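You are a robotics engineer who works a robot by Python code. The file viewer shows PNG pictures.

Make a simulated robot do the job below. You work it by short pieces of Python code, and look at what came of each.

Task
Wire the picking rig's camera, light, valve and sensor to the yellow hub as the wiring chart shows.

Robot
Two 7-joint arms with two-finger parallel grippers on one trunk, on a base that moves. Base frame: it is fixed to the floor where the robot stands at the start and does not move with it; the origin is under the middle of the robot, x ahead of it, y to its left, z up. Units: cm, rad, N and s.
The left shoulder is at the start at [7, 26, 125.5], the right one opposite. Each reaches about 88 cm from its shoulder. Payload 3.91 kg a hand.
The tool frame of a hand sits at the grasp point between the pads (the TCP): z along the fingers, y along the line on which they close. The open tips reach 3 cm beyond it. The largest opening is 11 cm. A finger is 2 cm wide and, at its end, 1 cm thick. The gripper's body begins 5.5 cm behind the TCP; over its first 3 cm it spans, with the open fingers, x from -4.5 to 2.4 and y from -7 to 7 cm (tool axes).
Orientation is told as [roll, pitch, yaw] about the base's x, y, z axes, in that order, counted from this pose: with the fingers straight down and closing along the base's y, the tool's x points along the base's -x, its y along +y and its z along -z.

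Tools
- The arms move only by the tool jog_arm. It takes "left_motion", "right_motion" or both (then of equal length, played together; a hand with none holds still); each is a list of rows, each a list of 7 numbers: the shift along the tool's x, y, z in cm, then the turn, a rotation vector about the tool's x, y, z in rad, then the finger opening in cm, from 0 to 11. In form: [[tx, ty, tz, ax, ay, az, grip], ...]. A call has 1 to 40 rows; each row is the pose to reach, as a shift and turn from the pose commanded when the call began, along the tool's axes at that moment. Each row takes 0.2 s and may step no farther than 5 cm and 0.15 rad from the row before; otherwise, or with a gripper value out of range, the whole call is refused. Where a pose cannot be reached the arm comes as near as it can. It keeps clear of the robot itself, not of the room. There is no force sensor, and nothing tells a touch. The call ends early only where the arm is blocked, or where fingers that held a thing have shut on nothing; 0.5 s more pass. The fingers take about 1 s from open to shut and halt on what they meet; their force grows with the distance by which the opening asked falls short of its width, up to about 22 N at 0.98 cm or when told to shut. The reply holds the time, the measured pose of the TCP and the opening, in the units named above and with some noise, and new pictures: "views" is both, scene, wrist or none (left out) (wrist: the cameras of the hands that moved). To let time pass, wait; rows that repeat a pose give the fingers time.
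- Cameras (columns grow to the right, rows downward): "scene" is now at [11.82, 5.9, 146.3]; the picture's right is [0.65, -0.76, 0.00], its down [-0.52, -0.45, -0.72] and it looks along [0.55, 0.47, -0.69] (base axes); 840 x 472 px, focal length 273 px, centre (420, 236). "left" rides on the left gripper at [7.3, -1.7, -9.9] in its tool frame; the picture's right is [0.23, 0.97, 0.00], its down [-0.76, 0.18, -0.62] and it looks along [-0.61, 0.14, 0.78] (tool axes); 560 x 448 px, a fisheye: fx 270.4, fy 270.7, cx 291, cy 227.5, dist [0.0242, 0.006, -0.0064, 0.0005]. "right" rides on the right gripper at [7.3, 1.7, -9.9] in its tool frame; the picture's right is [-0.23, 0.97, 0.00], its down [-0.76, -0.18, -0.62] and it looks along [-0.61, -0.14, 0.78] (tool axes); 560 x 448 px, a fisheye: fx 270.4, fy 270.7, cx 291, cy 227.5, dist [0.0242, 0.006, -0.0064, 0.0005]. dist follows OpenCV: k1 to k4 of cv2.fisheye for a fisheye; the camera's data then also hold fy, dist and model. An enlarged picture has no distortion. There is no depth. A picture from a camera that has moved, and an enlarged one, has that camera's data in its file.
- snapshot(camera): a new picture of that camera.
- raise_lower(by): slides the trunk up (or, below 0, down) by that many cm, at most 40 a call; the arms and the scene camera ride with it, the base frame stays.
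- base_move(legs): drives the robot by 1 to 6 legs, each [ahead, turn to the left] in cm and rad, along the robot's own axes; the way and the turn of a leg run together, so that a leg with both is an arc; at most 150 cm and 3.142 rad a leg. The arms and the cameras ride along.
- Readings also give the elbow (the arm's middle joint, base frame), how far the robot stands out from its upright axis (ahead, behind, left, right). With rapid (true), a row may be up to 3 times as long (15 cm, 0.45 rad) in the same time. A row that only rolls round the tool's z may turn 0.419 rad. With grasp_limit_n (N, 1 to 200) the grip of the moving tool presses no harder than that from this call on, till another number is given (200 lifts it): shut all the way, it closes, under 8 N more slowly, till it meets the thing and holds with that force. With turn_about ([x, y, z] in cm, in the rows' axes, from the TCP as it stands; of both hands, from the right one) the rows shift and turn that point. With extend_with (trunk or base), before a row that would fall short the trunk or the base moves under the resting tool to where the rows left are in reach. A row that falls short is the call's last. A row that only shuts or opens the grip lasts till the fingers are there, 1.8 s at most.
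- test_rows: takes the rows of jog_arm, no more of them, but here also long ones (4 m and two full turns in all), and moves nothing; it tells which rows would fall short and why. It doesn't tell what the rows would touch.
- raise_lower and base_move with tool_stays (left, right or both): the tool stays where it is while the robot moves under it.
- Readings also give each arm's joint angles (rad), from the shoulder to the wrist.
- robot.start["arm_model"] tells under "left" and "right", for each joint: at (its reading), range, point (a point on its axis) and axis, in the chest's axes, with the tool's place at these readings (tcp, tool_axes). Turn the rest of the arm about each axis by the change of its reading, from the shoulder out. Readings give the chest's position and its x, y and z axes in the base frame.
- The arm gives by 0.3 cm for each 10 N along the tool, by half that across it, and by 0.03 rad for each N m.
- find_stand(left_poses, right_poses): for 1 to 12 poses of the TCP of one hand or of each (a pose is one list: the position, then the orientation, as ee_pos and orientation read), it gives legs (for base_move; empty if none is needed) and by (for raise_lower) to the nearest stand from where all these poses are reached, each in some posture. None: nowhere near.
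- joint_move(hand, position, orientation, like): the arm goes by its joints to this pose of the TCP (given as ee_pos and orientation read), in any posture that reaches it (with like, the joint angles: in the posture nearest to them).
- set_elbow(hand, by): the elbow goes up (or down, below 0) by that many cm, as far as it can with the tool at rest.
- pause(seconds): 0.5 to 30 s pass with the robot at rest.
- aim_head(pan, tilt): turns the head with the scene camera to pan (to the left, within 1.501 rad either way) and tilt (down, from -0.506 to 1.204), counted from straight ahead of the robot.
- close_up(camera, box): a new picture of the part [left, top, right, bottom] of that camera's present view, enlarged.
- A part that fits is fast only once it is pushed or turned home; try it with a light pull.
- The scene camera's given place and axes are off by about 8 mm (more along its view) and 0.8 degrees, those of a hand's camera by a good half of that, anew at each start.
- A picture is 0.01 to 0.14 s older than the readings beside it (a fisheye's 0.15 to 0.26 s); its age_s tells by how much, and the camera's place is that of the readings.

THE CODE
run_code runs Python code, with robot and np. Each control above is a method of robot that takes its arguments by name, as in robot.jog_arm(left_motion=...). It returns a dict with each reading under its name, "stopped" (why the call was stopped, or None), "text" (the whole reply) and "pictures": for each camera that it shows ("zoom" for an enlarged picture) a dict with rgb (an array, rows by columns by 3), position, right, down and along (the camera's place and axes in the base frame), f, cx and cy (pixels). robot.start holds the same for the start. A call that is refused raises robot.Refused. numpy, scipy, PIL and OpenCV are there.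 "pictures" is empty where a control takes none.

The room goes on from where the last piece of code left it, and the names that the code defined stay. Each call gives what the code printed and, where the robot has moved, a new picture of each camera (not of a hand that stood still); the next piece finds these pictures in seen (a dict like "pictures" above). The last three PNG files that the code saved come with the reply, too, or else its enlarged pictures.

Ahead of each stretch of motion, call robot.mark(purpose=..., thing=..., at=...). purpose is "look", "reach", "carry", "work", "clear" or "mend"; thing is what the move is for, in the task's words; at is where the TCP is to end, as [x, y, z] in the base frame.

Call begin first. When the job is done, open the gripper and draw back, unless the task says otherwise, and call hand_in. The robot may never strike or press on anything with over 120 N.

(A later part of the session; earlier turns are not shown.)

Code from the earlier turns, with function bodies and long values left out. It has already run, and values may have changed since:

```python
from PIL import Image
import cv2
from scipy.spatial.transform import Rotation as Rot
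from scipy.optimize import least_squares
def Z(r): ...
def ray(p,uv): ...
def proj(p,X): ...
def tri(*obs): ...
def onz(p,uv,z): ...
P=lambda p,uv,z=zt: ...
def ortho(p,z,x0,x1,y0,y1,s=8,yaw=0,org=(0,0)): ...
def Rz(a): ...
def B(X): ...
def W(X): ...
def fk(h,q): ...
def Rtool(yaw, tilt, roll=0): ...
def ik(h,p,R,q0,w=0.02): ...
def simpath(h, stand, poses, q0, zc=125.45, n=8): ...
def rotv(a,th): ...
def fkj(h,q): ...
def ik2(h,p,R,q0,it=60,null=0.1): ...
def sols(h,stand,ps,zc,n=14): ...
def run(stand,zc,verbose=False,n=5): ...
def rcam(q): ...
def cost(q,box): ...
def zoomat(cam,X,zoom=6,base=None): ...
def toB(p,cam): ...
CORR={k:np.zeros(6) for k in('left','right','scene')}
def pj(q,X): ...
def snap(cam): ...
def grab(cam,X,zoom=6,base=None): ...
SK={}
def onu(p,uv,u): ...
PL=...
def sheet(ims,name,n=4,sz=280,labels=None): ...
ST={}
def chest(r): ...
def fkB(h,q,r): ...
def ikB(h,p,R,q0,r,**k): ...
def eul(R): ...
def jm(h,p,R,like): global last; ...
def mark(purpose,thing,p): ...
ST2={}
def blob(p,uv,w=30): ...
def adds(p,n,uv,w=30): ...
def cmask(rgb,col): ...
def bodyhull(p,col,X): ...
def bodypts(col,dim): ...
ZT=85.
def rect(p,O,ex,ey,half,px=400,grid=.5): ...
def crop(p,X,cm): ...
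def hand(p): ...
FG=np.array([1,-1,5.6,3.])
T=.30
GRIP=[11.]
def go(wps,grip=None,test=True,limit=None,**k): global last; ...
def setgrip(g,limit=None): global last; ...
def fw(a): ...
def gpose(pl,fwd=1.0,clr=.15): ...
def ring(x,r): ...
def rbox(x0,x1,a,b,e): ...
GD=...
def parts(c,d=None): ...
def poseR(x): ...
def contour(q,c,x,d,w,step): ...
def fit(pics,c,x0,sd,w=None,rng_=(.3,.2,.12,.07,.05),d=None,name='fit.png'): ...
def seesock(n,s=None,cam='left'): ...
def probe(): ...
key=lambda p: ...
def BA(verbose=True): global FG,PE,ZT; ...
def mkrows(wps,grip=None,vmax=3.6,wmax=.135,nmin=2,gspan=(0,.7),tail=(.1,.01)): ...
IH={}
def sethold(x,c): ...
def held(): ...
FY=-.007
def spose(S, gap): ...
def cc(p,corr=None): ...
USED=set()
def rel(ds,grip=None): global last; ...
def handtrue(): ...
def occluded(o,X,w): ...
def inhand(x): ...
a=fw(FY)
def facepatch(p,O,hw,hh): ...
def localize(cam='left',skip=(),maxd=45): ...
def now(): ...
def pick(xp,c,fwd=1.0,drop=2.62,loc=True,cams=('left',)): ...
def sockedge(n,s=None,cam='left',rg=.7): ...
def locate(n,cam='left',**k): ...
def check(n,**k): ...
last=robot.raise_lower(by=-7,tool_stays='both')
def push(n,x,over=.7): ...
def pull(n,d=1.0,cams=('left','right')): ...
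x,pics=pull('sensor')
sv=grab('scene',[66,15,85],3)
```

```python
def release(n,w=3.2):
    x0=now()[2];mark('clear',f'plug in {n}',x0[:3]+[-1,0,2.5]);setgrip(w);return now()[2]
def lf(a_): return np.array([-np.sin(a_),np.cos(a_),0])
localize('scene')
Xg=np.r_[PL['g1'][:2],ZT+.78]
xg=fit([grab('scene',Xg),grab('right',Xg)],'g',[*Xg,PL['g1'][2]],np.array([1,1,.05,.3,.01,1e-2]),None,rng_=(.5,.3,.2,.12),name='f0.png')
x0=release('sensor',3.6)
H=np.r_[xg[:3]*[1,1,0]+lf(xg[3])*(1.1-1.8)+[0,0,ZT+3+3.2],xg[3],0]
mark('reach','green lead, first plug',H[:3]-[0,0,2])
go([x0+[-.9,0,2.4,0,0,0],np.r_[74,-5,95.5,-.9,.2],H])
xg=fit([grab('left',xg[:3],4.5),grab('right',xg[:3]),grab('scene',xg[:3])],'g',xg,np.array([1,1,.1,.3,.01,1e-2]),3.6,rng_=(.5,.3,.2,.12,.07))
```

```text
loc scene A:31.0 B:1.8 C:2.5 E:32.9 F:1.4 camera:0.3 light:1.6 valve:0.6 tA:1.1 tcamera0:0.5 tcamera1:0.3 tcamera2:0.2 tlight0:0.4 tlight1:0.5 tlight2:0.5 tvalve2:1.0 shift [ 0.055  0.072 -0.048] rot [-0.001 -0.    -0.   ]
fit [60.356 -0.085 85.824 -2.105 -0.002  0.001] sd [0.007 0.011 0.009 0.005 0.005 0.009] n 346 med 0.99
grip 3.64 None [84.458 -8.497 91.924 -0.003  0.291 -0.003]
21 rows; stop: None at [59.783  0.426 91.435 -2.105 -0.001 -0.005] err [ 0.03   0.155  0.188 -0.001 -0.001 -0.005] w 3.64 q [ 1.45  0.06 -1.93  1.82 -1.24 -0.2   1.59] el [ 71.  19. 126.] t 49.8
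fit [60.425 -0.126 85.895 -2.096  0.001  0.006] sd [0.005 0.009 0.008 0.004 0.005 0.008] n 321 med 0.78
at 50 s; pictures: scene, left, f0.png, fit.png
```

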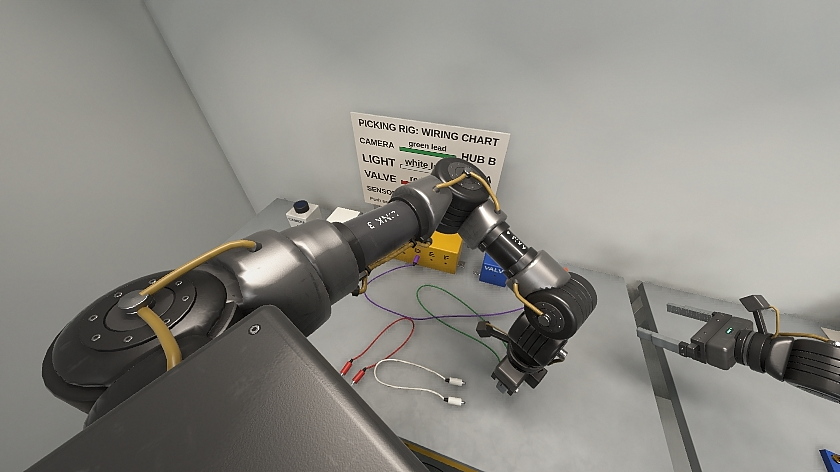

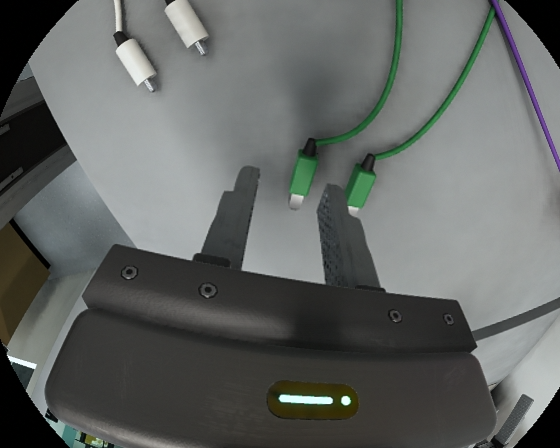

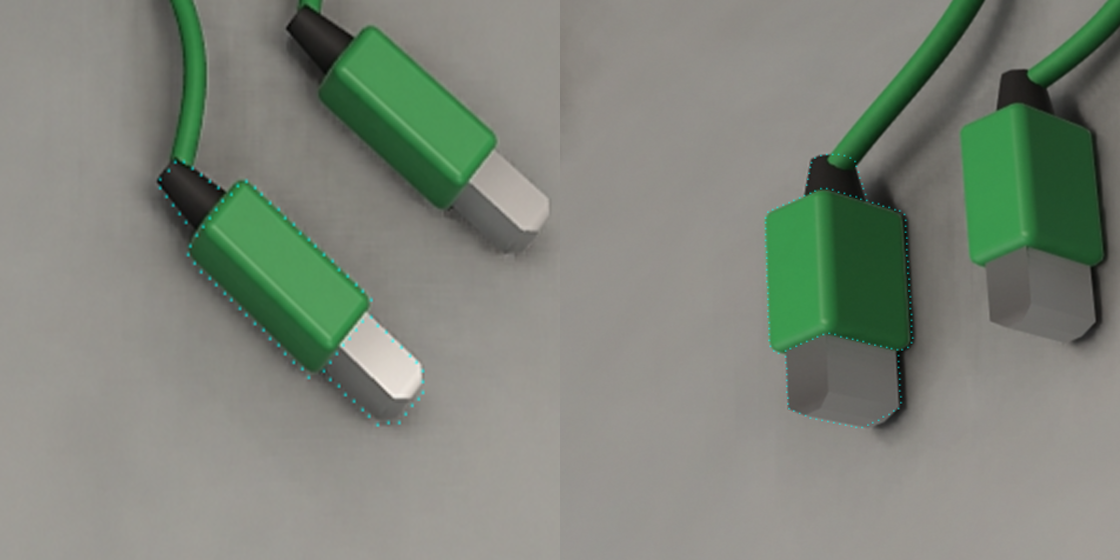

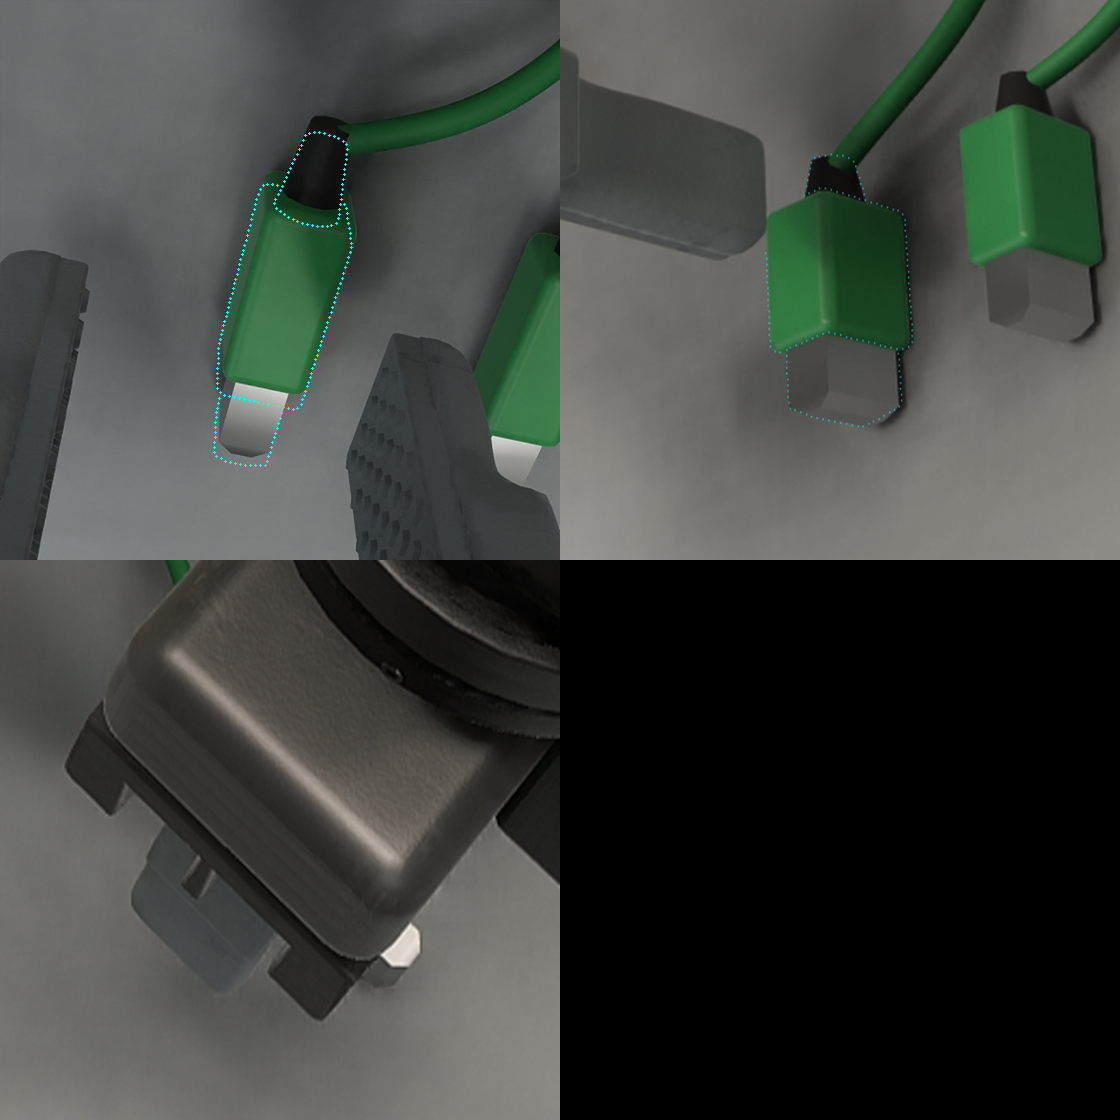

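```python
def fitdims(pics,c,x0,rng_=(.25,.15,.1,.07,.06)):
    x=np.r_[x0,np.zeros(6-len(x0))].astype(float);d=GD[c].copy();qs=[cc(p) for p in pics]
    ims=[np.sqrt(cv2.GaussianBlur(p['rgb'].astype('f4'),(0,0),.8)) for p in pics];ims=[np.dstack([i.mean(2),1.5*(i[...,0]-i[...,1]),1.5*(i[...,2]-i[...,1])]) for i in ims]
    for rg in rng_:
        ob=[]
        for q,im in zip(qs,ims):
            sc=q['f']/((x[:3]-q['position'])@q['along']);C=contour(q,c,x,d,None,max(3,.08*sc));n=max(3,int(rg*sc));ts=np.arange(-n-1,n+1.1,.5)
            Pq=(C[:,None,3:5]+ts[None,:,None]*C[:,None,5:7]-.5).astype('f4');pr=cv2.remap(im,Pq[...,0],Pq[...,1],cv2.INTER_LINEAR,borderMode=cv2.BORDER_REPLICATE)
            g=np.linalg.norm(pr[:,4:]-pr[:,:-4],axis=2);t_=ts[2:-2];g=g*np.exp(-.5*(t_/n)**2);k=g.argmax(1);ok=g.max(1)>.3
            ob.append((q,C[ok],(C[:,3:5]+t_[k][:,None]*C[:,5:7])[ok]))
        def f(y):
            Ps=parts(c,y[6:13]);R=poseR(y);out=[]
            for i,(q,C,E) in enumerate(ob):
                for k in range(3):
                    m=C[:,7]==k
                    if m.any(): out.append(((pj(q,Ps[k]@R.T+y[:3])+y[13+2*i:15+2*i])@C[m,5:7].T).max(0)-(E[m]*C[m,5:7]).sum(1))
            return np.r_[np.concatenate(out),(y[6:13]-GD[c])/.2,y[4:6]/.002,y[13:]/.5]
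        r=least_squares(f,np.r_[x,d,np.zeros(2*len(ob))],loss='cauchy',f_scale=1);x=r.x[:6];d=r.x[6:13]
    print(c,x.round(3),d.round(3),np.median(abs(r.fun)));return x,d
dd=[fitdims([ST[('left',n)],ST[('right',n)],ST2[('right',n)],ST[('scene',n)]],'g',[*PL[n][:2],85.82,PL[n][2]])[1] for n in('g1','g2')];GD['g']=np.mean(dd,0)
dd=[fitdims([ST[('left',n)],ST[('right',n)],ST2[('right',n)],ST[('scene',n)]],'w',[*PL[n][:2],85.85,PL[n][2]],(.4,.25,.15,.1,.07,.06))[1] for n in('w1','w2')];GD['w']=np.mean(dd,0)
fitdims([ST[('right','r1')],ST2[('right','r1')],ST[('scene','r1')],ST2[('left','r1')]],'r',[*PL['r1'][:2],85.75,PL['r1'][2]])
fitdims([ST[('left','p1')],ST[('right','p1')],ST2[('right','p1')],ST[('scene','p1')],ST2[('left','p1')]],'p',[*PL['p1'][:2],85.75,PL['p1'][2]])
xg=fit([grab('left',xg[:3],5)],'g',xg,np.array([1,1,1,.3,.003,3e-3]),3.6,rng_=(.5,.3,.2,.12,.07))
print(now()[2])
gf=grab('right',now()[0]+[0,0,-3.5],4);im=gf['rgb'].copy();hp,hR=handtrue()
for sy in(-1,1):
    cv2.polylines(im,[pj(cc(gf),[hp+hR@v for v in([1,sy*1.95,1],[1,sy*1.95,3],[-1,sy*1.95,3],[-1,sy*1.95,1])]).astype('i4')],False,(255,0,0),1)
Image.fromarray(im).save('a.png')
```

```text
g [60.398 -0.13  85.806 -2.1    0.     0.001] [2.773 1.267 1.469 1.022 0.394 0.298 1.355] 0.3090402639807337
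g [63.877 -2.148 85.793 -2.097  0.001  0.001] [2.772 1.255 1.481 1.009 0.392 0.312 1.359] 0.27350225585756505
w [52.951 10.586 85.803 -1.407 -0.001 -0.   ] [2.82  1.405 1.6   0.984 0.442 0.283 0.932] 0.21266221579909228
w [56.914 11.251 85.792 -1.408 -0.001 -0.   ] [2.819 1.408 1.6   0.983 0.44  0.288 0.936] 0.14120070132205598
r [51.721 32.669 85.735 -3.097  0.001 -0.   ] [2.81  1.395 1.4   0.991 0.431 0.285 0.945] 0.28499323881223404
p [75.04  39.26  85.718 -1.35  -0.     0.   ] [2.824 1.39  1.4   0.989 0.44  0.29  0.938] 0.25196117042946753
fit [60.553  0.106 85.968 -2.096  0.001  0.005] sd [0.009 0.032 0.063 0.004 0.003 0.003] n 172 med 0.72
[59.783  0.426 91.435 -2.105 -0.001 -0.005]
at 50 s; pictures: fit.png, a.png
```

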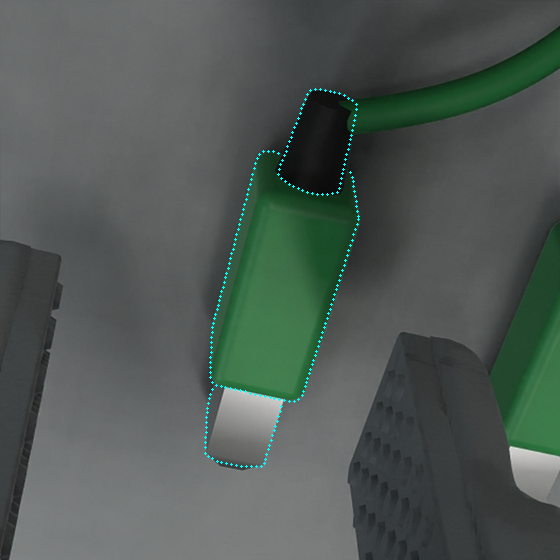

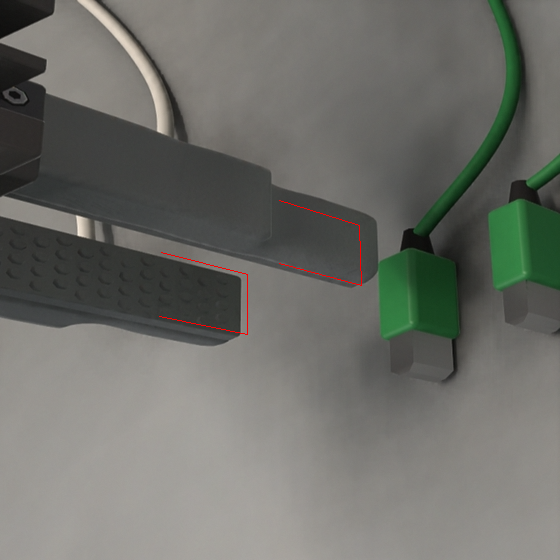

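```python
for c_ in 'prw': GD[c_]=np.array([2.81,1.4,1.4,.99,.445,.288,.94])
GD['g']=np.array([2.79,1.28,1.49,1.01,.40,.30,1.36])
def anchor(cam,Xtrue,c,w=None,zoom=5):
    # shift a camera's pose (across its line of sight) so that a plug of known pose is seen where it is
    s=snap(cam);PE.pop(key(s),None);y=fit([grab(cam,Xtrue[:3],zoom,s)],c,Xtrue,np.array([.3,.3,.3,.02,.003,.003]),w,rng_=(.5,.3,.2,.12,.07),name=None)
    o=cc(s)['position'];d=(y[:3]-o)/np.linalg.norm(y[:3]-o);e=Xtrue[:3]-y[:3];sh=e-d*(e@d);PE[key(s)]=np.r_[s['R'].T@sh,0,0,0];print(cam,'shift',sh,'depth diff',e@d);return s,d
G1=np.array([60.398,-.13,85.80,-2.1,0,0])
anchor('right',G1,'g');s,dl=anchor('left',G1,'g',3.6)
hp,hR=handtrue();obs_=np.array([[241,277],[241,337]])
r=least_squares(lambda t:(pj(cc(gf),[hp+dl*t[0]+hR@v for v in([FG[0],-1.96,3],[FG[1],-1.96,3])])-obs_).ravel(),[0.]);print(r.x,r.fun)
PE[key(s)][:3]+=s['R'].T@dl*r.x[0];print(now()[2])
```

```text
fit [60.267  0.15  85.669 -2.101  0.    -0.   ] sd [0.058 0.124 0.094 0.006 0.003 0.003] n 197 med 0.54
right shift [ 0.016 -0.035 -0.056] depth diff -0.32897695290173223
fit [60.543  0.051 85.848 -2.096  0.    -0.   ] sd [0.009 0.031 0.062 0.004 0.003 0.003] n 174 med 0.41
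left shift [-0.131 -0.12   0.074] depth diff 0.1375675276967832
[0.021] [-0.487  1.495 -1.137  1.883]
[59.65   0.297 91.49  -2.105 -0.001 -0.005]
at 50 s; pictures: 593_zoom.png, 596_zoom.png
```

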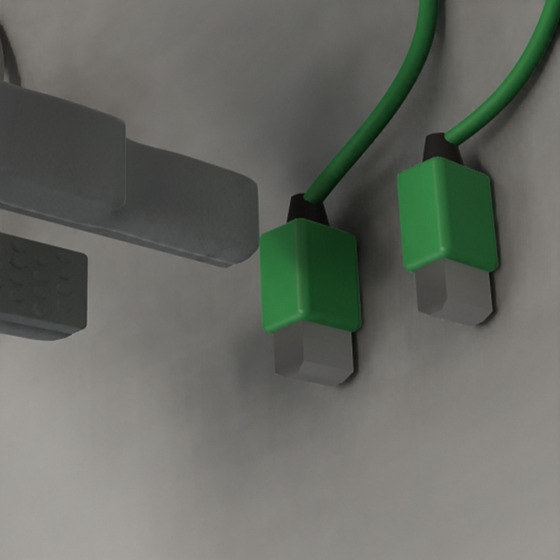

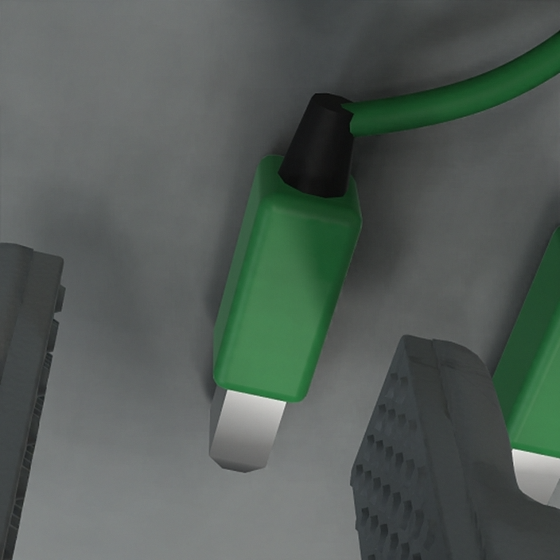

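```python
def rollover(X,w=3.64,sgn=1):
    p0=now()[0];l=lf(X[3])*sgn
    path=[(1.1,2.9),(1.1,2.0),(1.05,1.35),(.95,1.15),(.7,1.15),(.45,1.3),(.15,1.52),(-.2,1.68),(-.6,1.75),(-1.0,1.73),(-1.3,1.68),(-1.4,1.68)]
    P_=[np.r_[X[:2],ZT+3+z]+l*(y-w/2) for y,z in path]
    mark('work','green lead: roll the plug onto its wide side, as the socket is shaped',P_[-1])
    return rel([p-p0 for p in P_])
rollover(G1)
Xn=G1[:3]-lf(G1[3])*1.4-[0,0,.1]
sheet([grab('left',Xn,3.5)['rgb'],grab('right',Xn,4.5)['rgb']],'a.png',2,560)
```

```text
rel None moved [-1.944  1.154 -1.993  0.    -0.     0.001] w 3.64 t 52.4
at 52 s; pictures: scene, left, a.png
```

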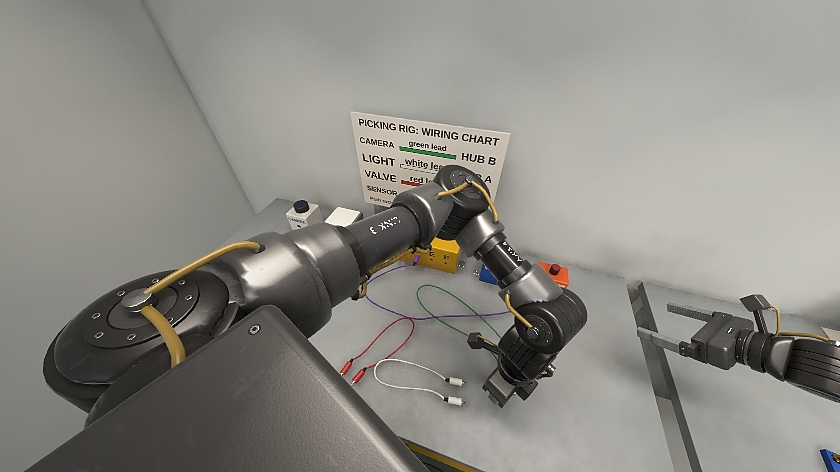

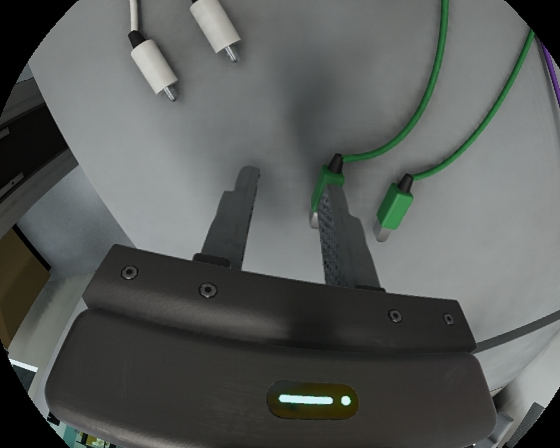

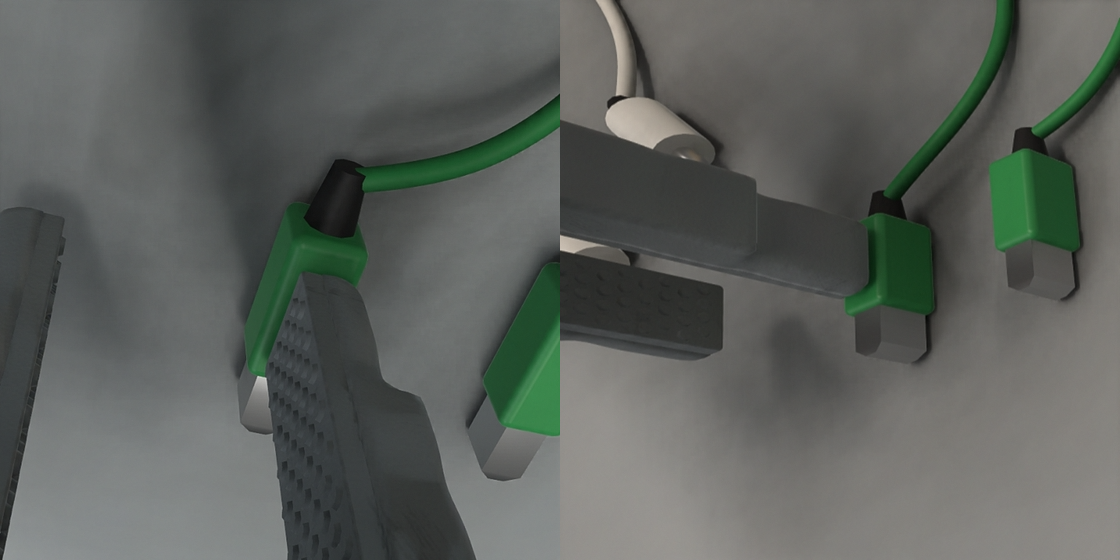

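```python
pics=[grab('left',Xn+lf(G1[3])*.7,4.5),grab('right',Xn,5)]
for ro in(0,1.57):
    y=fit(pics,'g',np.r_[G1[:3]-lf(G1[3])*.7,G1[3],0,ro],np.array([1,1,.3,.3,.01,.3]),3.64,rng_=(.6,.5,.3,.2,.12,.07),name=f'f{ro:.0f}.png')
    print('lat',(y[:3]-G1[:3])@lf(G1[3]),'fw',(y[:3]-G1[:3])@fw(G1[3]))
G2=np.array([63.877,-2.148,85.80,-2.097,0,0])
anchor('right',G2,'g');anchor('left',G2,'g',3.64);p=now()[0];print(p,(p-G1[:3])@lf(G1[3])+1.82,p[2]-3-ZT)
```

```text
fit [59.716  0.414 85.801 -2.109  0.001  0.02 ] sd [0.006 0.01  0.009 0.004 0.005 0.02 ] n 286 med 1.06
lat -0.8629399021163696 fw -0.12498348644884966
fit [59.774  0.401 85.851 -2.079  0.022  1.625] sd [0.008 0.011 0.01  0.005 0.005 0.024] n 254 med 1.4
lat -0.8066905438402275 fw -0.14299761258350446
fit [63.749 -1.884 85.673 -2.095 -0.    -0.   ] sd [0.048 0.121 0.098 0.006 0.003 0.003] n 194 med 0.54
right shift [ 0.039 -0.034 -0.06 ] depth diff -0.3102773057093504
fit [63.899 -2.088 85.583 -2.098  0.     0.   ] sd [0.015 0.04  0.052 0.004 0.003 0.003] n 174 med 0.43
left shift [ 0.005 -0.142  0.111] depth diff -0.13596933731352834
[57.711  1.309 89.609] -1.2259948177899174 1.5618952589013588
at 52 s; pictures: f0.png, f2.png
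```

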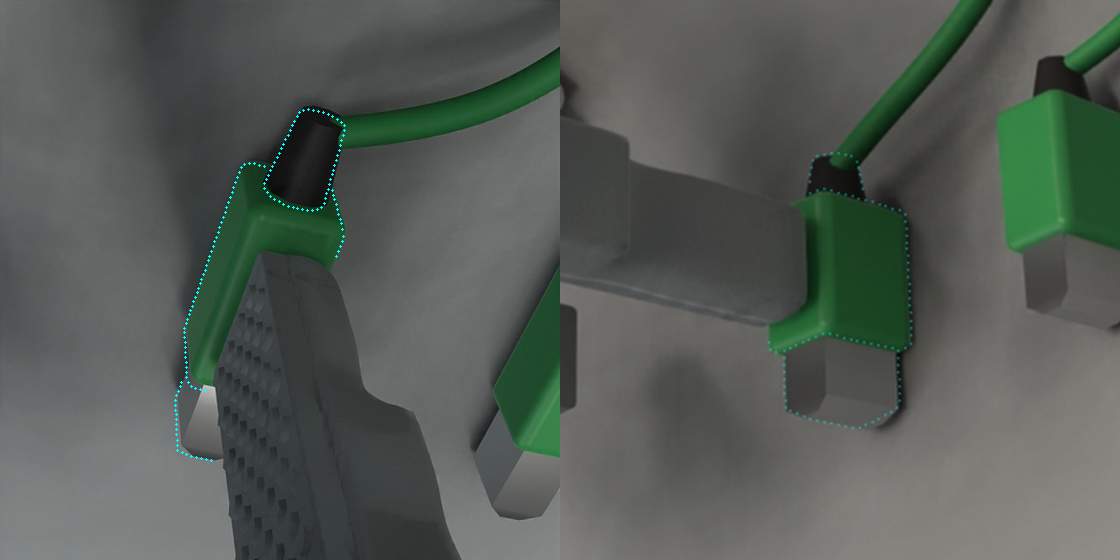

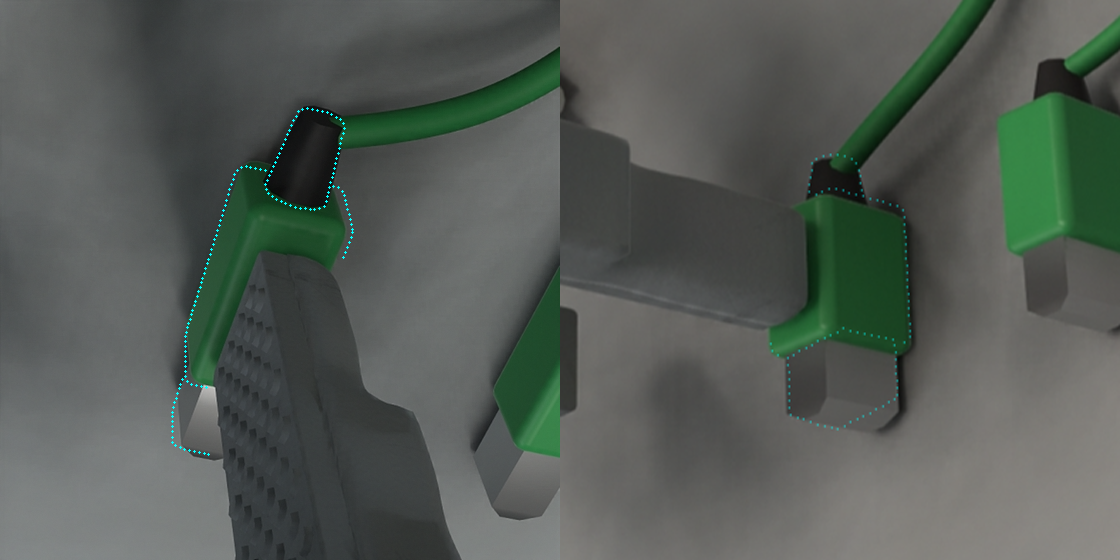

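```python
qr0=np.array(last['right_joint angles']);ql0=np.array(last['left_joint angles']);print(qr0,fkB('right',qr0,last)[:2])
def meet(C,yaw,pitch):
    Rp=poseR([0,0,0,yaw,pitch,0]);ax=Rp[:,0]
    pl=np.array(C)-ax*1.0+Rp[:,2]*2.58;Rl=Rtool(yaw,T+pitch)
    Rr=np.array([Rp[:,2],Rp[:,1],-ax]).T;pr=np.array(C)+ax*(1.4+.35+3)
    return pl,Rl,pr,Rr
for C in([66,-10,98],[62,-8,98],[68,-12,100],[64,-8,102]):
  for yaw in(-1.6,-1.85,-2.1):
    for pitch in(0,.3):
        pl,Rl,pr,Rr=meet(C,yaw,pitch)
        ql,e1,_=ikB('left',pl,Rl,ql0,last,null=.2);qr,e2,_=ikB('right',pr,Rr,qr0,last,null=.2)
        print(C,yaw,pitch,'L',ql.round(2),round(e1,1),'R',qr.round(2),round(e2,1),fkB('right',qr,last)[2][3].round(0),np.linalg.det(Rr).round(1))
```

```text
[ 1.131  0.56  -1.171  1.093 -0.864  0.311 -2.379] (array([ 77.368, -29.571,  99.756]), array([[ 0.381,  0.742,  0.551],
       [ 0.427, -0.67 ,  0.607],
       [ 0.82 ,  0.004, -0.572]]))
[66, -10, 98] -1.6 0 L [ 1.69  0.09 -1.97  1.71 -0.9  -0.05  1.97] 0.0 R [ 1.08  0.47 -1.66  1.09 -0.33  1.24 -2.42] 0.0 [ 40. -40. 115.] 1.0
[66, -10, 98] -1.6 0.3 L [ 1.43  0.34 -1.71  1.85 -0.82 -0.32  1.72] 0.0 R [ 1.24  0.53 -1.71  1.3  -0.52  0.94 -2.44] 0.0 [ 41. -42. 120.] 1.0
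[66, -10, 98] -1.85 0 L [ 1.68  0.1  -1.96  1.65 -0.89  0.05  1.67] 0.0 R [ 0.86  0.61 -1.34  1.37 -0.4   0.88 -2.44] 0.0 [ 33. -42. 111.] 1.0
[66, -10, 98] -1.85 0.3 L [ 1.44  0.34 -1.71  1.75 -0.81 -0.1   1.44] 0.0 R [ 0.94  0.65 -1.24  1.53 -0.7   0.55 -2.44] 0.0 [ 34. -44. 114.] 1.0
[66, -10, 98] -2.1 0 L [ 1.68  0.09 -1.96  1.58 -0.89  0.16  1.39] 0.0 R [ 0.61  0.67 -1.07  1.6  -0.35  0.56 -2.44] 0.0 [ 27. -42. 107.] 1.0
[66, -10, 98] -2.1 0.3 L [ 1.46  0.31 -1.73  1.63 -0.84  0.12  1.17] 0.0 R [ 0.71  0.7  -1.02  1.76 -0.62  0.22 -2.34] 0.0 [ 28. -43. 109.] 1.0
[62, -8, 98] -1.6 0 L [ 1.71  0.1  -1.97  1.88 -0.9  -0.14  2.1 ] 0.0 R [ 1.02  0.56 -1.61  1.32 -0.35  1.1  -2.43] 0.0 [ 37. -42. 114.] 1.0
[62, -8, 98] -1.6 0.3 L [ 1.41  0.35 -1.7   2.01 -0.87 -0.43  1.82] 0.0 R [ 1.14  0.61 -1.57  1.5  -0.61  0.78 -2.47] 0.0 [ 37. -44. 118.] 1.0
[62, -8, 98] -1.85 0 L [ 1.69  0.12 -1.96  1.83 -0.89 -0.05  1.8 ] 0.0 R [ 0.77  0.67 -1.28  1.55 -0.41  0.77 -2.46] 0.0 [ 30. -43. 110.] 1.0
[62, -8, 98] -1.85 0.3 L [ 1.43  0.37 -1.72  1.92 -0.82 -0.21  1.53] 0.0 R [ 0.82  0.69 -1.14  1.71 -0.72  0.43 -2.43] 0.0 [ 30. -44. 111.] 1.0
[62, -8, 98] -2.1 0 L [ 1.69  0.12 -1.96  1.77 -0.89  0.06  1.51] 0.0 R [ 0.53  0.72 -1.07  1.75 -0.31  0.48 -2.45] 0.0 [ 24. -42. 106.] 1.0
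[62, -8, 98] -2.1 0.3 L [ 1.45  0.35 -1.73  1.81 -0.83  0.01  1.27] 0.0 R [ 0.63  0.75 -1.01  1.92 -0.57  0.14 -2.33] 0.0 [ 25. -44. 109.] 1.0
[68, -12, 100] -1.6 0 L [ 1.73  0.06 -1.96  1.6  -0.9   0.04  1.92] 0.0 R [ 1.13  0.45 -1.65  1.01 -0.37  1.32 -2.41] 0.0 [ 41. -39. 116.] 1.0
[68, -12, 100] -1.6 0.3 L [ 1.47  0.3  -1.69  1.76 -0.85 -0.24  1.71] 0.0 R [ 1.3   0.51 -1.74  1.22 -0.52  1.03 -2.43] 0.0 [ 42. -42. 122.] 1.0
[68, -12, 100] -1.85 0 L [ 1.72  0.06 -1.96  1.54 -0.9   0.14  1.63] 0.0 R [ 0.91  0.6  -1.31  1.31 -0.45  0.93 -2.43] 0.0 [ 34. -42. 112.] 1.0
[68, -12, 100] -1.85 0.3 L [ 1.48  0.3  -1.69  1.66 -0.84 -0.02  1.42] 0.0 R [ 1.01  0.64 -1.25  1.46 -0.73  0.62 -2.43] 0.0 [ 35. -44. 115.] 1.0
[68, -12, 100] -2.1 0 L [ 1.72  0.05 -1.97  1.47 -0.9   0.26  1.35] 0.0 R [ 0.65  0.66 -1.01  1.56 -0.43  0.58 -2.42] 0.0 [ 28. -42. 107.] 1.0
[68, -12, 100] -2.1 0.3 L [ 1.5   0.26 -1.71  1.52 -0.87  0.2   1.15] 0.0 R [ 0.77  0.7  -1.    1.71 -0.66  0.28 -2.32] 0.0 [ 30. -44. 111.] 1.0
[64, -8, 102] -1.6 0 L [ 1.81  0.12 -1.97  1.87 -0.89 -0.03  2.09] 0.0 R [ 1.05  0.56 -1.49  1.34 -0.48  1.07 -2.43] 0.0 [ 38. -42. 115.] 1.0
[64, -8, 102] -1.6 0.3 L [ 1.53  0.37 -1.71  2.01 -0.87 -0.32  1.87] 0.0 R [ 1.17  0.59 -1.46  1.49 -0.73  0.78 -2.45] 0.0 [ 38. -43. 119.] 1.0
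[64, -8, 102] -1.85 0 L [ 1.79  0.14 -1.96  1.82 -0.88  0.06  1.8 ] 0.0 R [ 0.77  0.65 -1.12  1.57 -0.55  0.72 -2.43] 0.0 [ 31. -43. 110.] 1.0
[64, -8, 102] -1.85 0.3 L [ 1.51  0.39 -1.68  1.92 -0.86 -0.12  1.56] 0.0 R [ 0.87  0.66 -1.05  1.72 -0.81  0.42 -2.36] 0.0 [ 32. -44. 112.] 1.0
[64, -8, 102] -2.1 0 L [ 1.78  0.14 -1.96  1.75 -0.88  0.17  1.51] 0.0 R [ 0.53  0.69 -0.93  1.79 -0.44  0.41 -2.4 ] 0.0 [ 25. -42. 106.] 1.0
[64, -8, 102] -2.1 0.3 L [ 1.53  0.37 -1.7   1.8  -0.87  0.1   1.29] 0.0 R [ 0.71  0.73 -0.98  1.94 -0.63  0.12 -2.23] 0.0 [ 28. -44. 110.] 1.0
at 52 s; pictures: none, as the robot has not moved
```

```python
xg=fit([grab('left',Xn+lf(G1[3])*.6,4.5),grab('right',Xn,5)],'g',[59.716,.35,85.8,-2.109],np.array([1,1,.03,.3,.003,.003]),3.64,name='f0.png')
x0=now()[2];G=np.r_[xg[:3]-fw(xg[3])*1.0+[0,0,2.6],xg[3],T]
mark('reach','green lead, first plug',G[:3])
go([x0+np.r_[lf(xg[3])*.2+[0,0,.8],0,.03,0],G+[0,0,1.7,0,-.03],G],vmax=1.5,wmax=.1,tail=(.1,))
y=fit([grab('left',xg[:3],5)],'g',xg,np.array([1,1,.3,.3,.003,.003]),3.64);inhand(y)
```

```text
fit [59.761  0.259 85.802 -2.105  0.    -0.   ] sd [0.005 0.008 0.008 0.004 0.003 0.003] n 287 med 0.53
8 rows; stop: None at [60.283  1.28  88.404 -2.107  0.296  0.005] err [ 0.014  0.16   0.002 -0.002 -0.004  0.005] w 3.64 q [ 1.33  0.31 -1.9   1.86 -0.94 -0.27  1.29] el [ 73.  28. 122.] t 54.3
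fit [60.018  0.323 85.631 -2.108  0.    -0.   ] sd [0.019 0.049 0.048 0.004 0.003 0.003] n 160 med 0.39
in-hand fwd 0.970 lat 0.247 drop 2.770 pitch 0.004 hand true [60.283  1.28  88.404] [ 0.005 -0.296 -2.107]
at 54 s; pictures: scene, left, f0.png, fit.png
```

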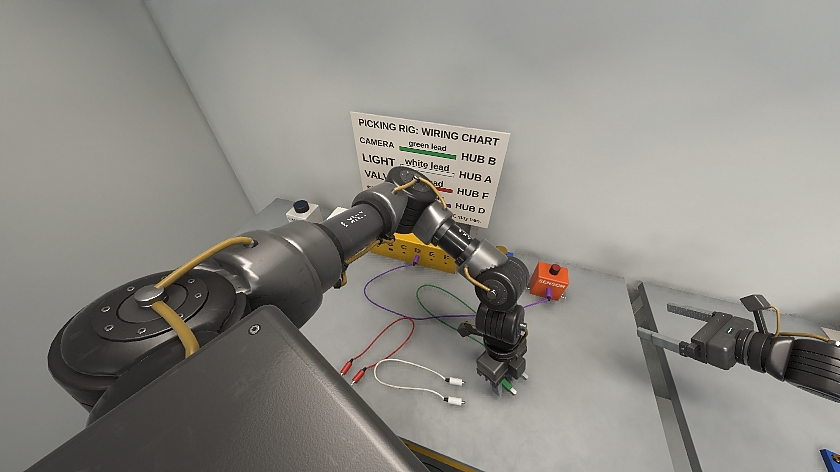

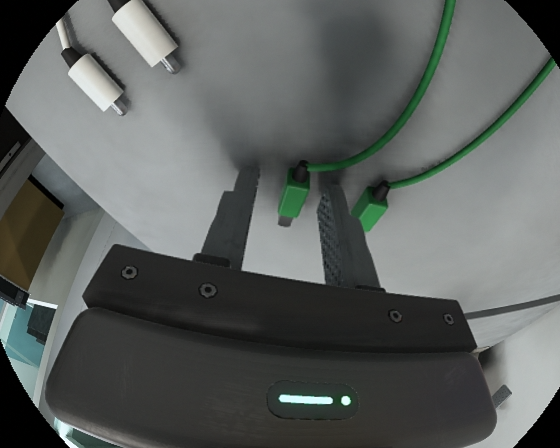

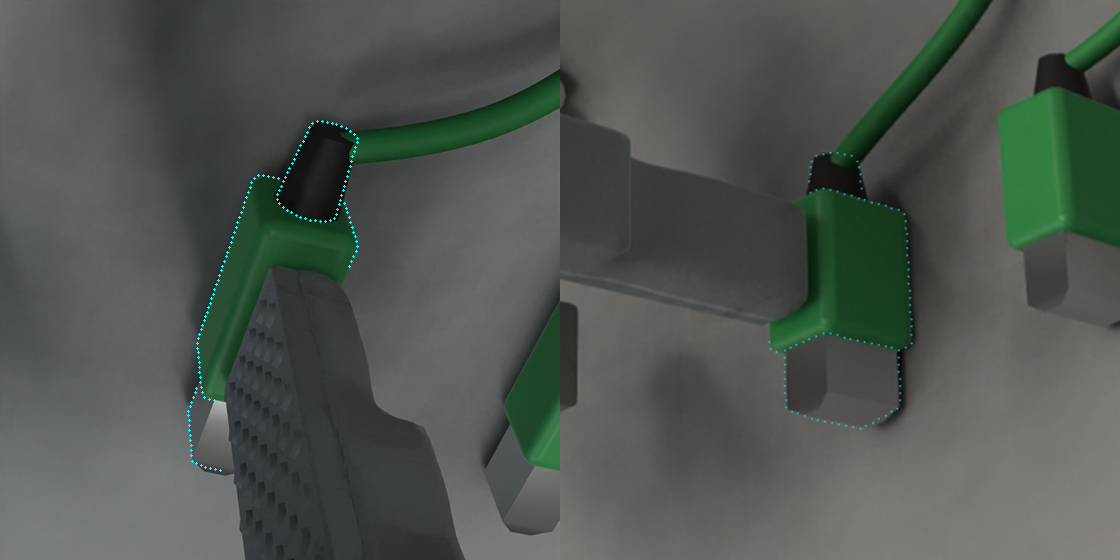

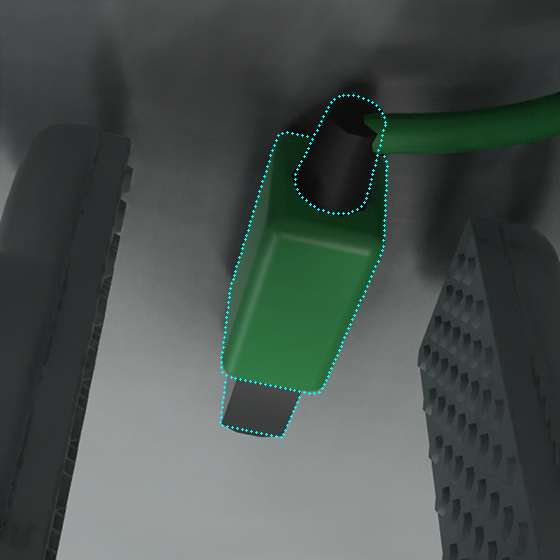

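```python
setgrip(0)
x=fit([grab('left',y[:3],6)],'g',y-np.r_[lf(y[3])*.24,0,0,0],np.array([.3,.3,.05,.1,.01,.003]),last['left_gripper_width'],name='f0.png');inhand(x);sethold(x,'g')
RG=[11.]
def rhand():
    s=snap('right');a_=cc(s);b_=cc(s,CORR);hp,hR=hand(s);dR=a_['R']@b_['R'].T;return a_['position']+dR@(hp-b_['position']),dR@hR
def rrows(p1,R1,n,g1=None,tail=(.1,.01)):
    p0,Rc=rhand();m=n-len(tail);k=np.arange(m);v=np.r_[np.minimum(1,np.minimum(k+1,m-k)/3.),tail];s_=np.cumsum(v)/v.sum();g1=RG[0] if g1 is None else g1
    return [[float(q) for q in np.r_[t*Rc.T@(p1-p0),t*Rot.from_matrix(Rc.T@R1).as_rotvec(),RG[0]+(g1-RG[0])*min(1,t*1.2)]] for t in s_]
def both(L,R_):
    global last
    tr=robot.test_rows(left_motion=L,right_motion=R_)
    if 'every row is in reach' not in tr['text']: raise RuntimeError(tr['text'])
    last=r=robot.jog_arm(left_motion=L,right_motion=R_);GRIP[0]=L[-1][6];RG[0]=R_[-1][6]
    print(len(L),'rows',r['stopped'],now()[2].round(3),rhand()[0],r['left_gripper_width'],r['right_gripper_width'],np.round(r['left_joint angles'],2),np.round(r['right_joint angles'],2),B(r['right_elbow']).round(0),r['time_s'])
MC=([62,-8,98],-1.85,.2)
pl,Rl,pr,Rr=meet(*MC);x0=now()[2]
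L,_=mkrows([x0+[0,-.6,4,.02,0,0],np.r_[pl,MC[1],T+MC[2]]],vmax=2.6)
mark('carry','green lead, first plug up to the right hand for a quarter roll',pl)
both(L,rrows(pr-Rr[:,2]*2.3,Rr,len(L),2.4))
xh=held();x=fit([grab('left',xh[:3],5)],'g',xh,np.array([.1,.1,.1,.03,.05,.01]),last['left_gripper_width'],name='f1.png');inhand(x)
xr=fit([grab('right',xh[:3],5)],'g',x,np.array([.3,.3,.3,.02,.02,.02]),last['left_gripper_width'],rng_=(.6,.4,.3,.2,.12,.07))
```

```text
grip 1.23 None [60.292  1.276 88.395 -2.107  0.296  0.005]
fit [59.755  0.355 85.677 -2.112  0.004 -0.   ] sd [0.017 0.044 0.041 0.005 0.007 0.003] n 106 med 0.71
in-hand fwd 1.077 lat -0.004 drop 2.714 pitch 0.008 hand true [60.292  1.276 88.395] [ 0.005 -0.296 -2.107]
in hand [-0.227 -0.004  2.911] [-0.958 -0.006  0.288]
10 rows None [ 62.286  -6.364 100.406  -1.849   0.497  -0.002] [ 60.204 -14.608  99.447] 1.23 2.4 [ 1.46  0.3  -1.7   1.9  -0.95 -0.19  1.61] [ 0.76  0.72 -1.09  1.65 -0.71  0.57 -2.5 ] [ 29. -44. 110.] 57.4
fit [61.84  -7.865 97.974 -1.854  0.206 -0.006] sd [0.012 0.071 0.042 0.006 0.011 0.009] n 107 med 0.69
in-hand fwd 1.059 lat -0.010 drop 2.692 pitch 0.008 hand true [ 62.286  -6.364 100.406] [-0.002 -0.497 -1.849]
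fit [61.936 -7.877 98.047 -1.853  0.193 -0.004] sd [0.019 0.118 0.079 0.007 0.009 0.013] n 109 med 0.38
at 57 s; pictures: scene, right, left, f0.png, f1.png, fit.png
```

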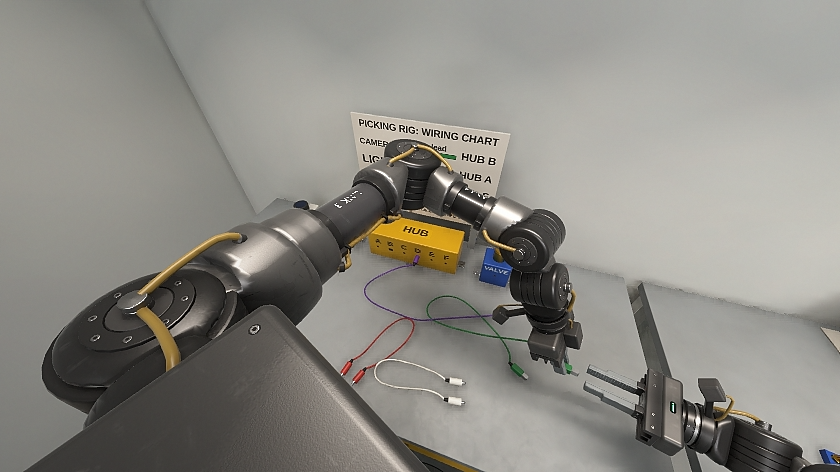

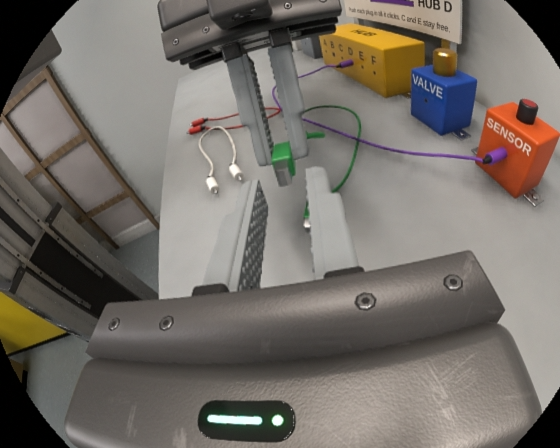

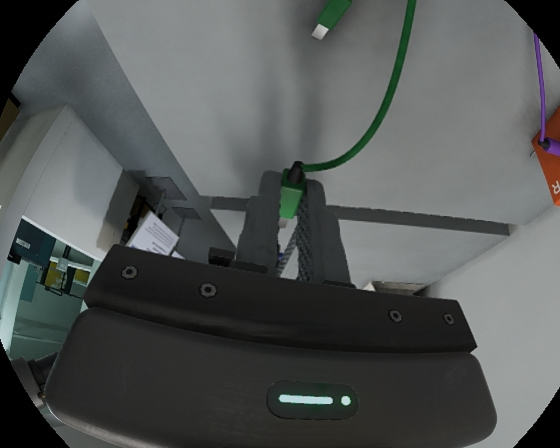

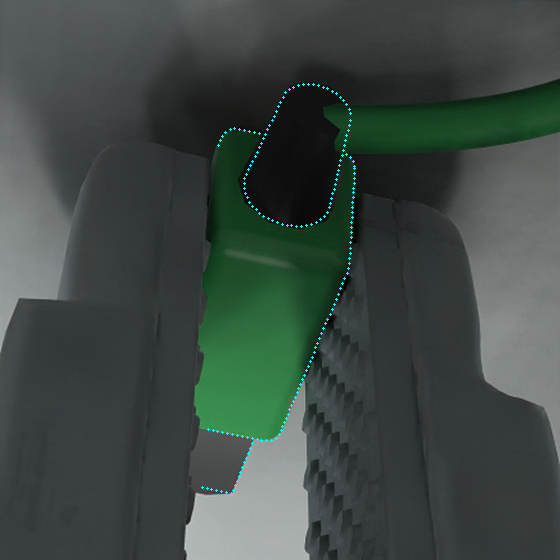

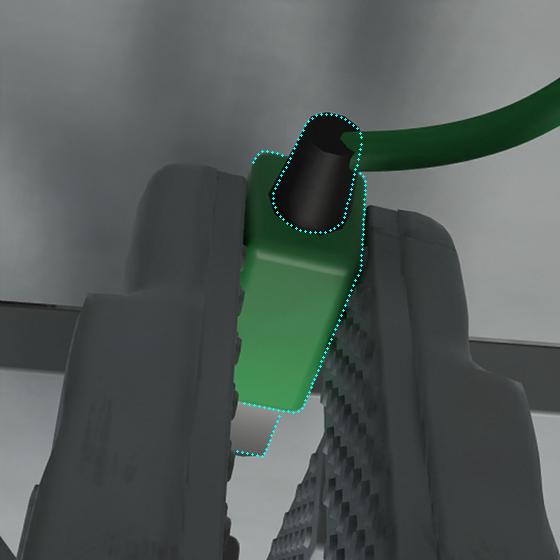

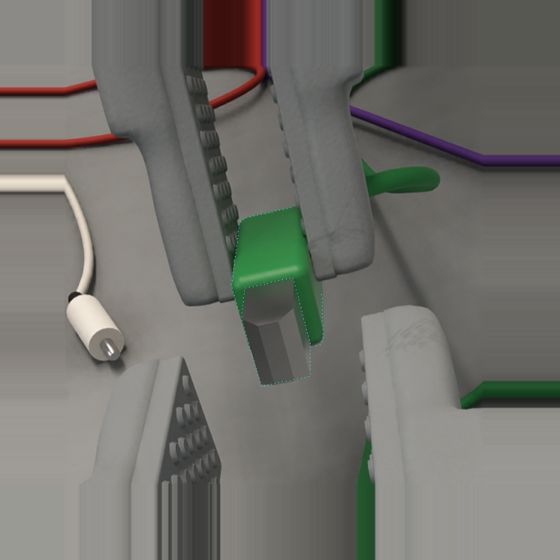

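```python
def rjog(rows):
    global last
    last=r=robot.jog_arm(right_motion=rows);RG[0]=rows[-1][6];print('right',r['stopped'],rhand()[0],r['right_gripper_width'],np.round(r['right_joint angles'],2),r['time_s'])
_,_,pr,Rr=meet(xr[:3],xr[3],(xr[4]+x[4])/2)
mark('reach','nose of the green plug (right hand)',pr)
rows=rrows(pr,Rr,5,tail=(.1,));rjog(rows+[rows[-1][:6]+[0]]);print(pr)
sheet([grab('right',xr[:3],4)['rgb'],crop(grab('scene',xr[:3]),xr[:3],6)],'a.png',2,560)
```

```text
right None [ 60.572 -12.458  98.944] 0.74 [ 0.75  0.68 -1.09  1.66 -0.7   0.52 -2.49] 59.3
[ 60.64  -12.349  98.989]
at 59 s; pictures: scene, right, a.png
```

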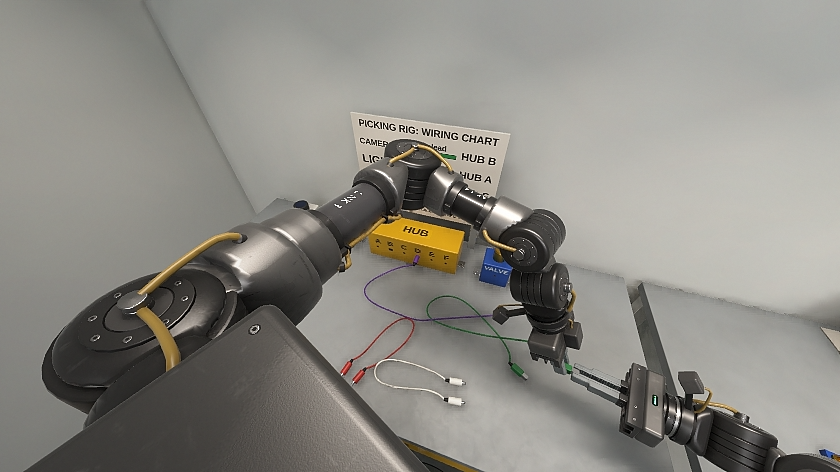

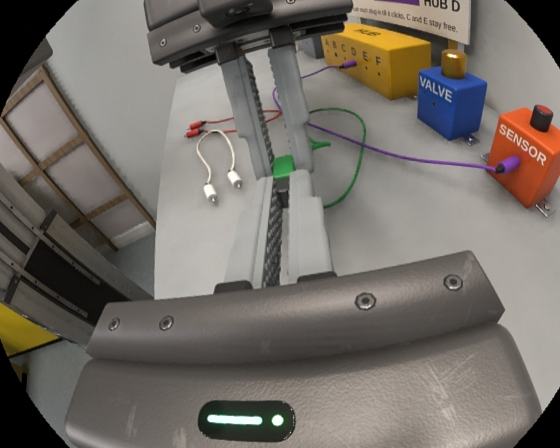

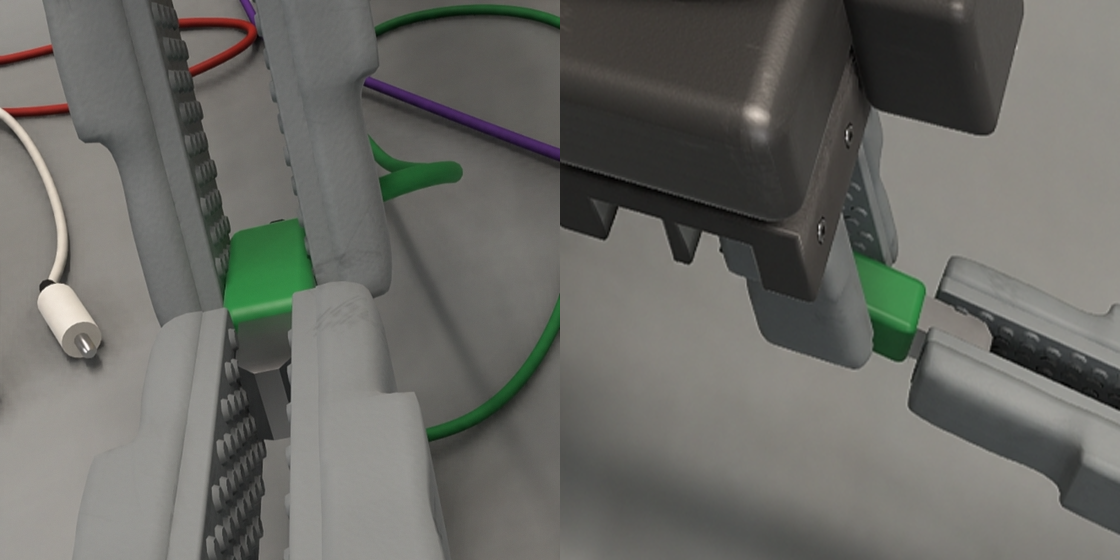

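```python
_parts=parts
def parts(c,d=None): return [M[:,[0,2,1]] for M in _parts('g',d)] if c=='G' else _parts(c,d)
GD['G']=GD['g']
def quarter(sgn,dz=.4):
    mark('work','green plug: quarter roll to match the flat socket',rhand()[0])
    s_=[0,.08,.26,.5,.74,.92,.99,1];dn=np.array([np.sin(T),0,np.cos(T)])*dz
    both([[*map(float,dn*t),0,0,0,3.2] for t in s_],[[0,0,0,0,0,float(sgn*np.pi/2*t),0] for t in s_])
quarter(1)
y=fit([grab('left',x[:3],5)],'G',np.r_[x[:5],0],np.array([.3,.3,.3,.05,.05,.05]),3.2,rng_=(.5,.3,.2,.12,.07,.05));inhand(y)
```

```text
8 rows None [62.391 -6.652 99.894 -1.853  0.504  0.003] [ 60.688 -12.386  99.002] 3.2 0.74 [ 1.45  0.31 -1.7   1.89 -0.94 -0.2   1.59] [ 0.65  0.61 -0.85  1.62 -0.93  0.47 -1.01] [ 29. -41. 107.] 61.7
fit [61.91  -7.964 97.913 -1.845  0.168  0.006] sd [0.016 0.095 0.052 0.005 0.01  0.017] n 152 med 0.85
in-hand fwd 0.964 lat -0.103 drop 2.221 pitch -0.035 hand true [62.391 -6.652 99.894] [ 0.003 -0.504 -1.853]
at 62 s; pictures: scene, right, left, fit.png
```

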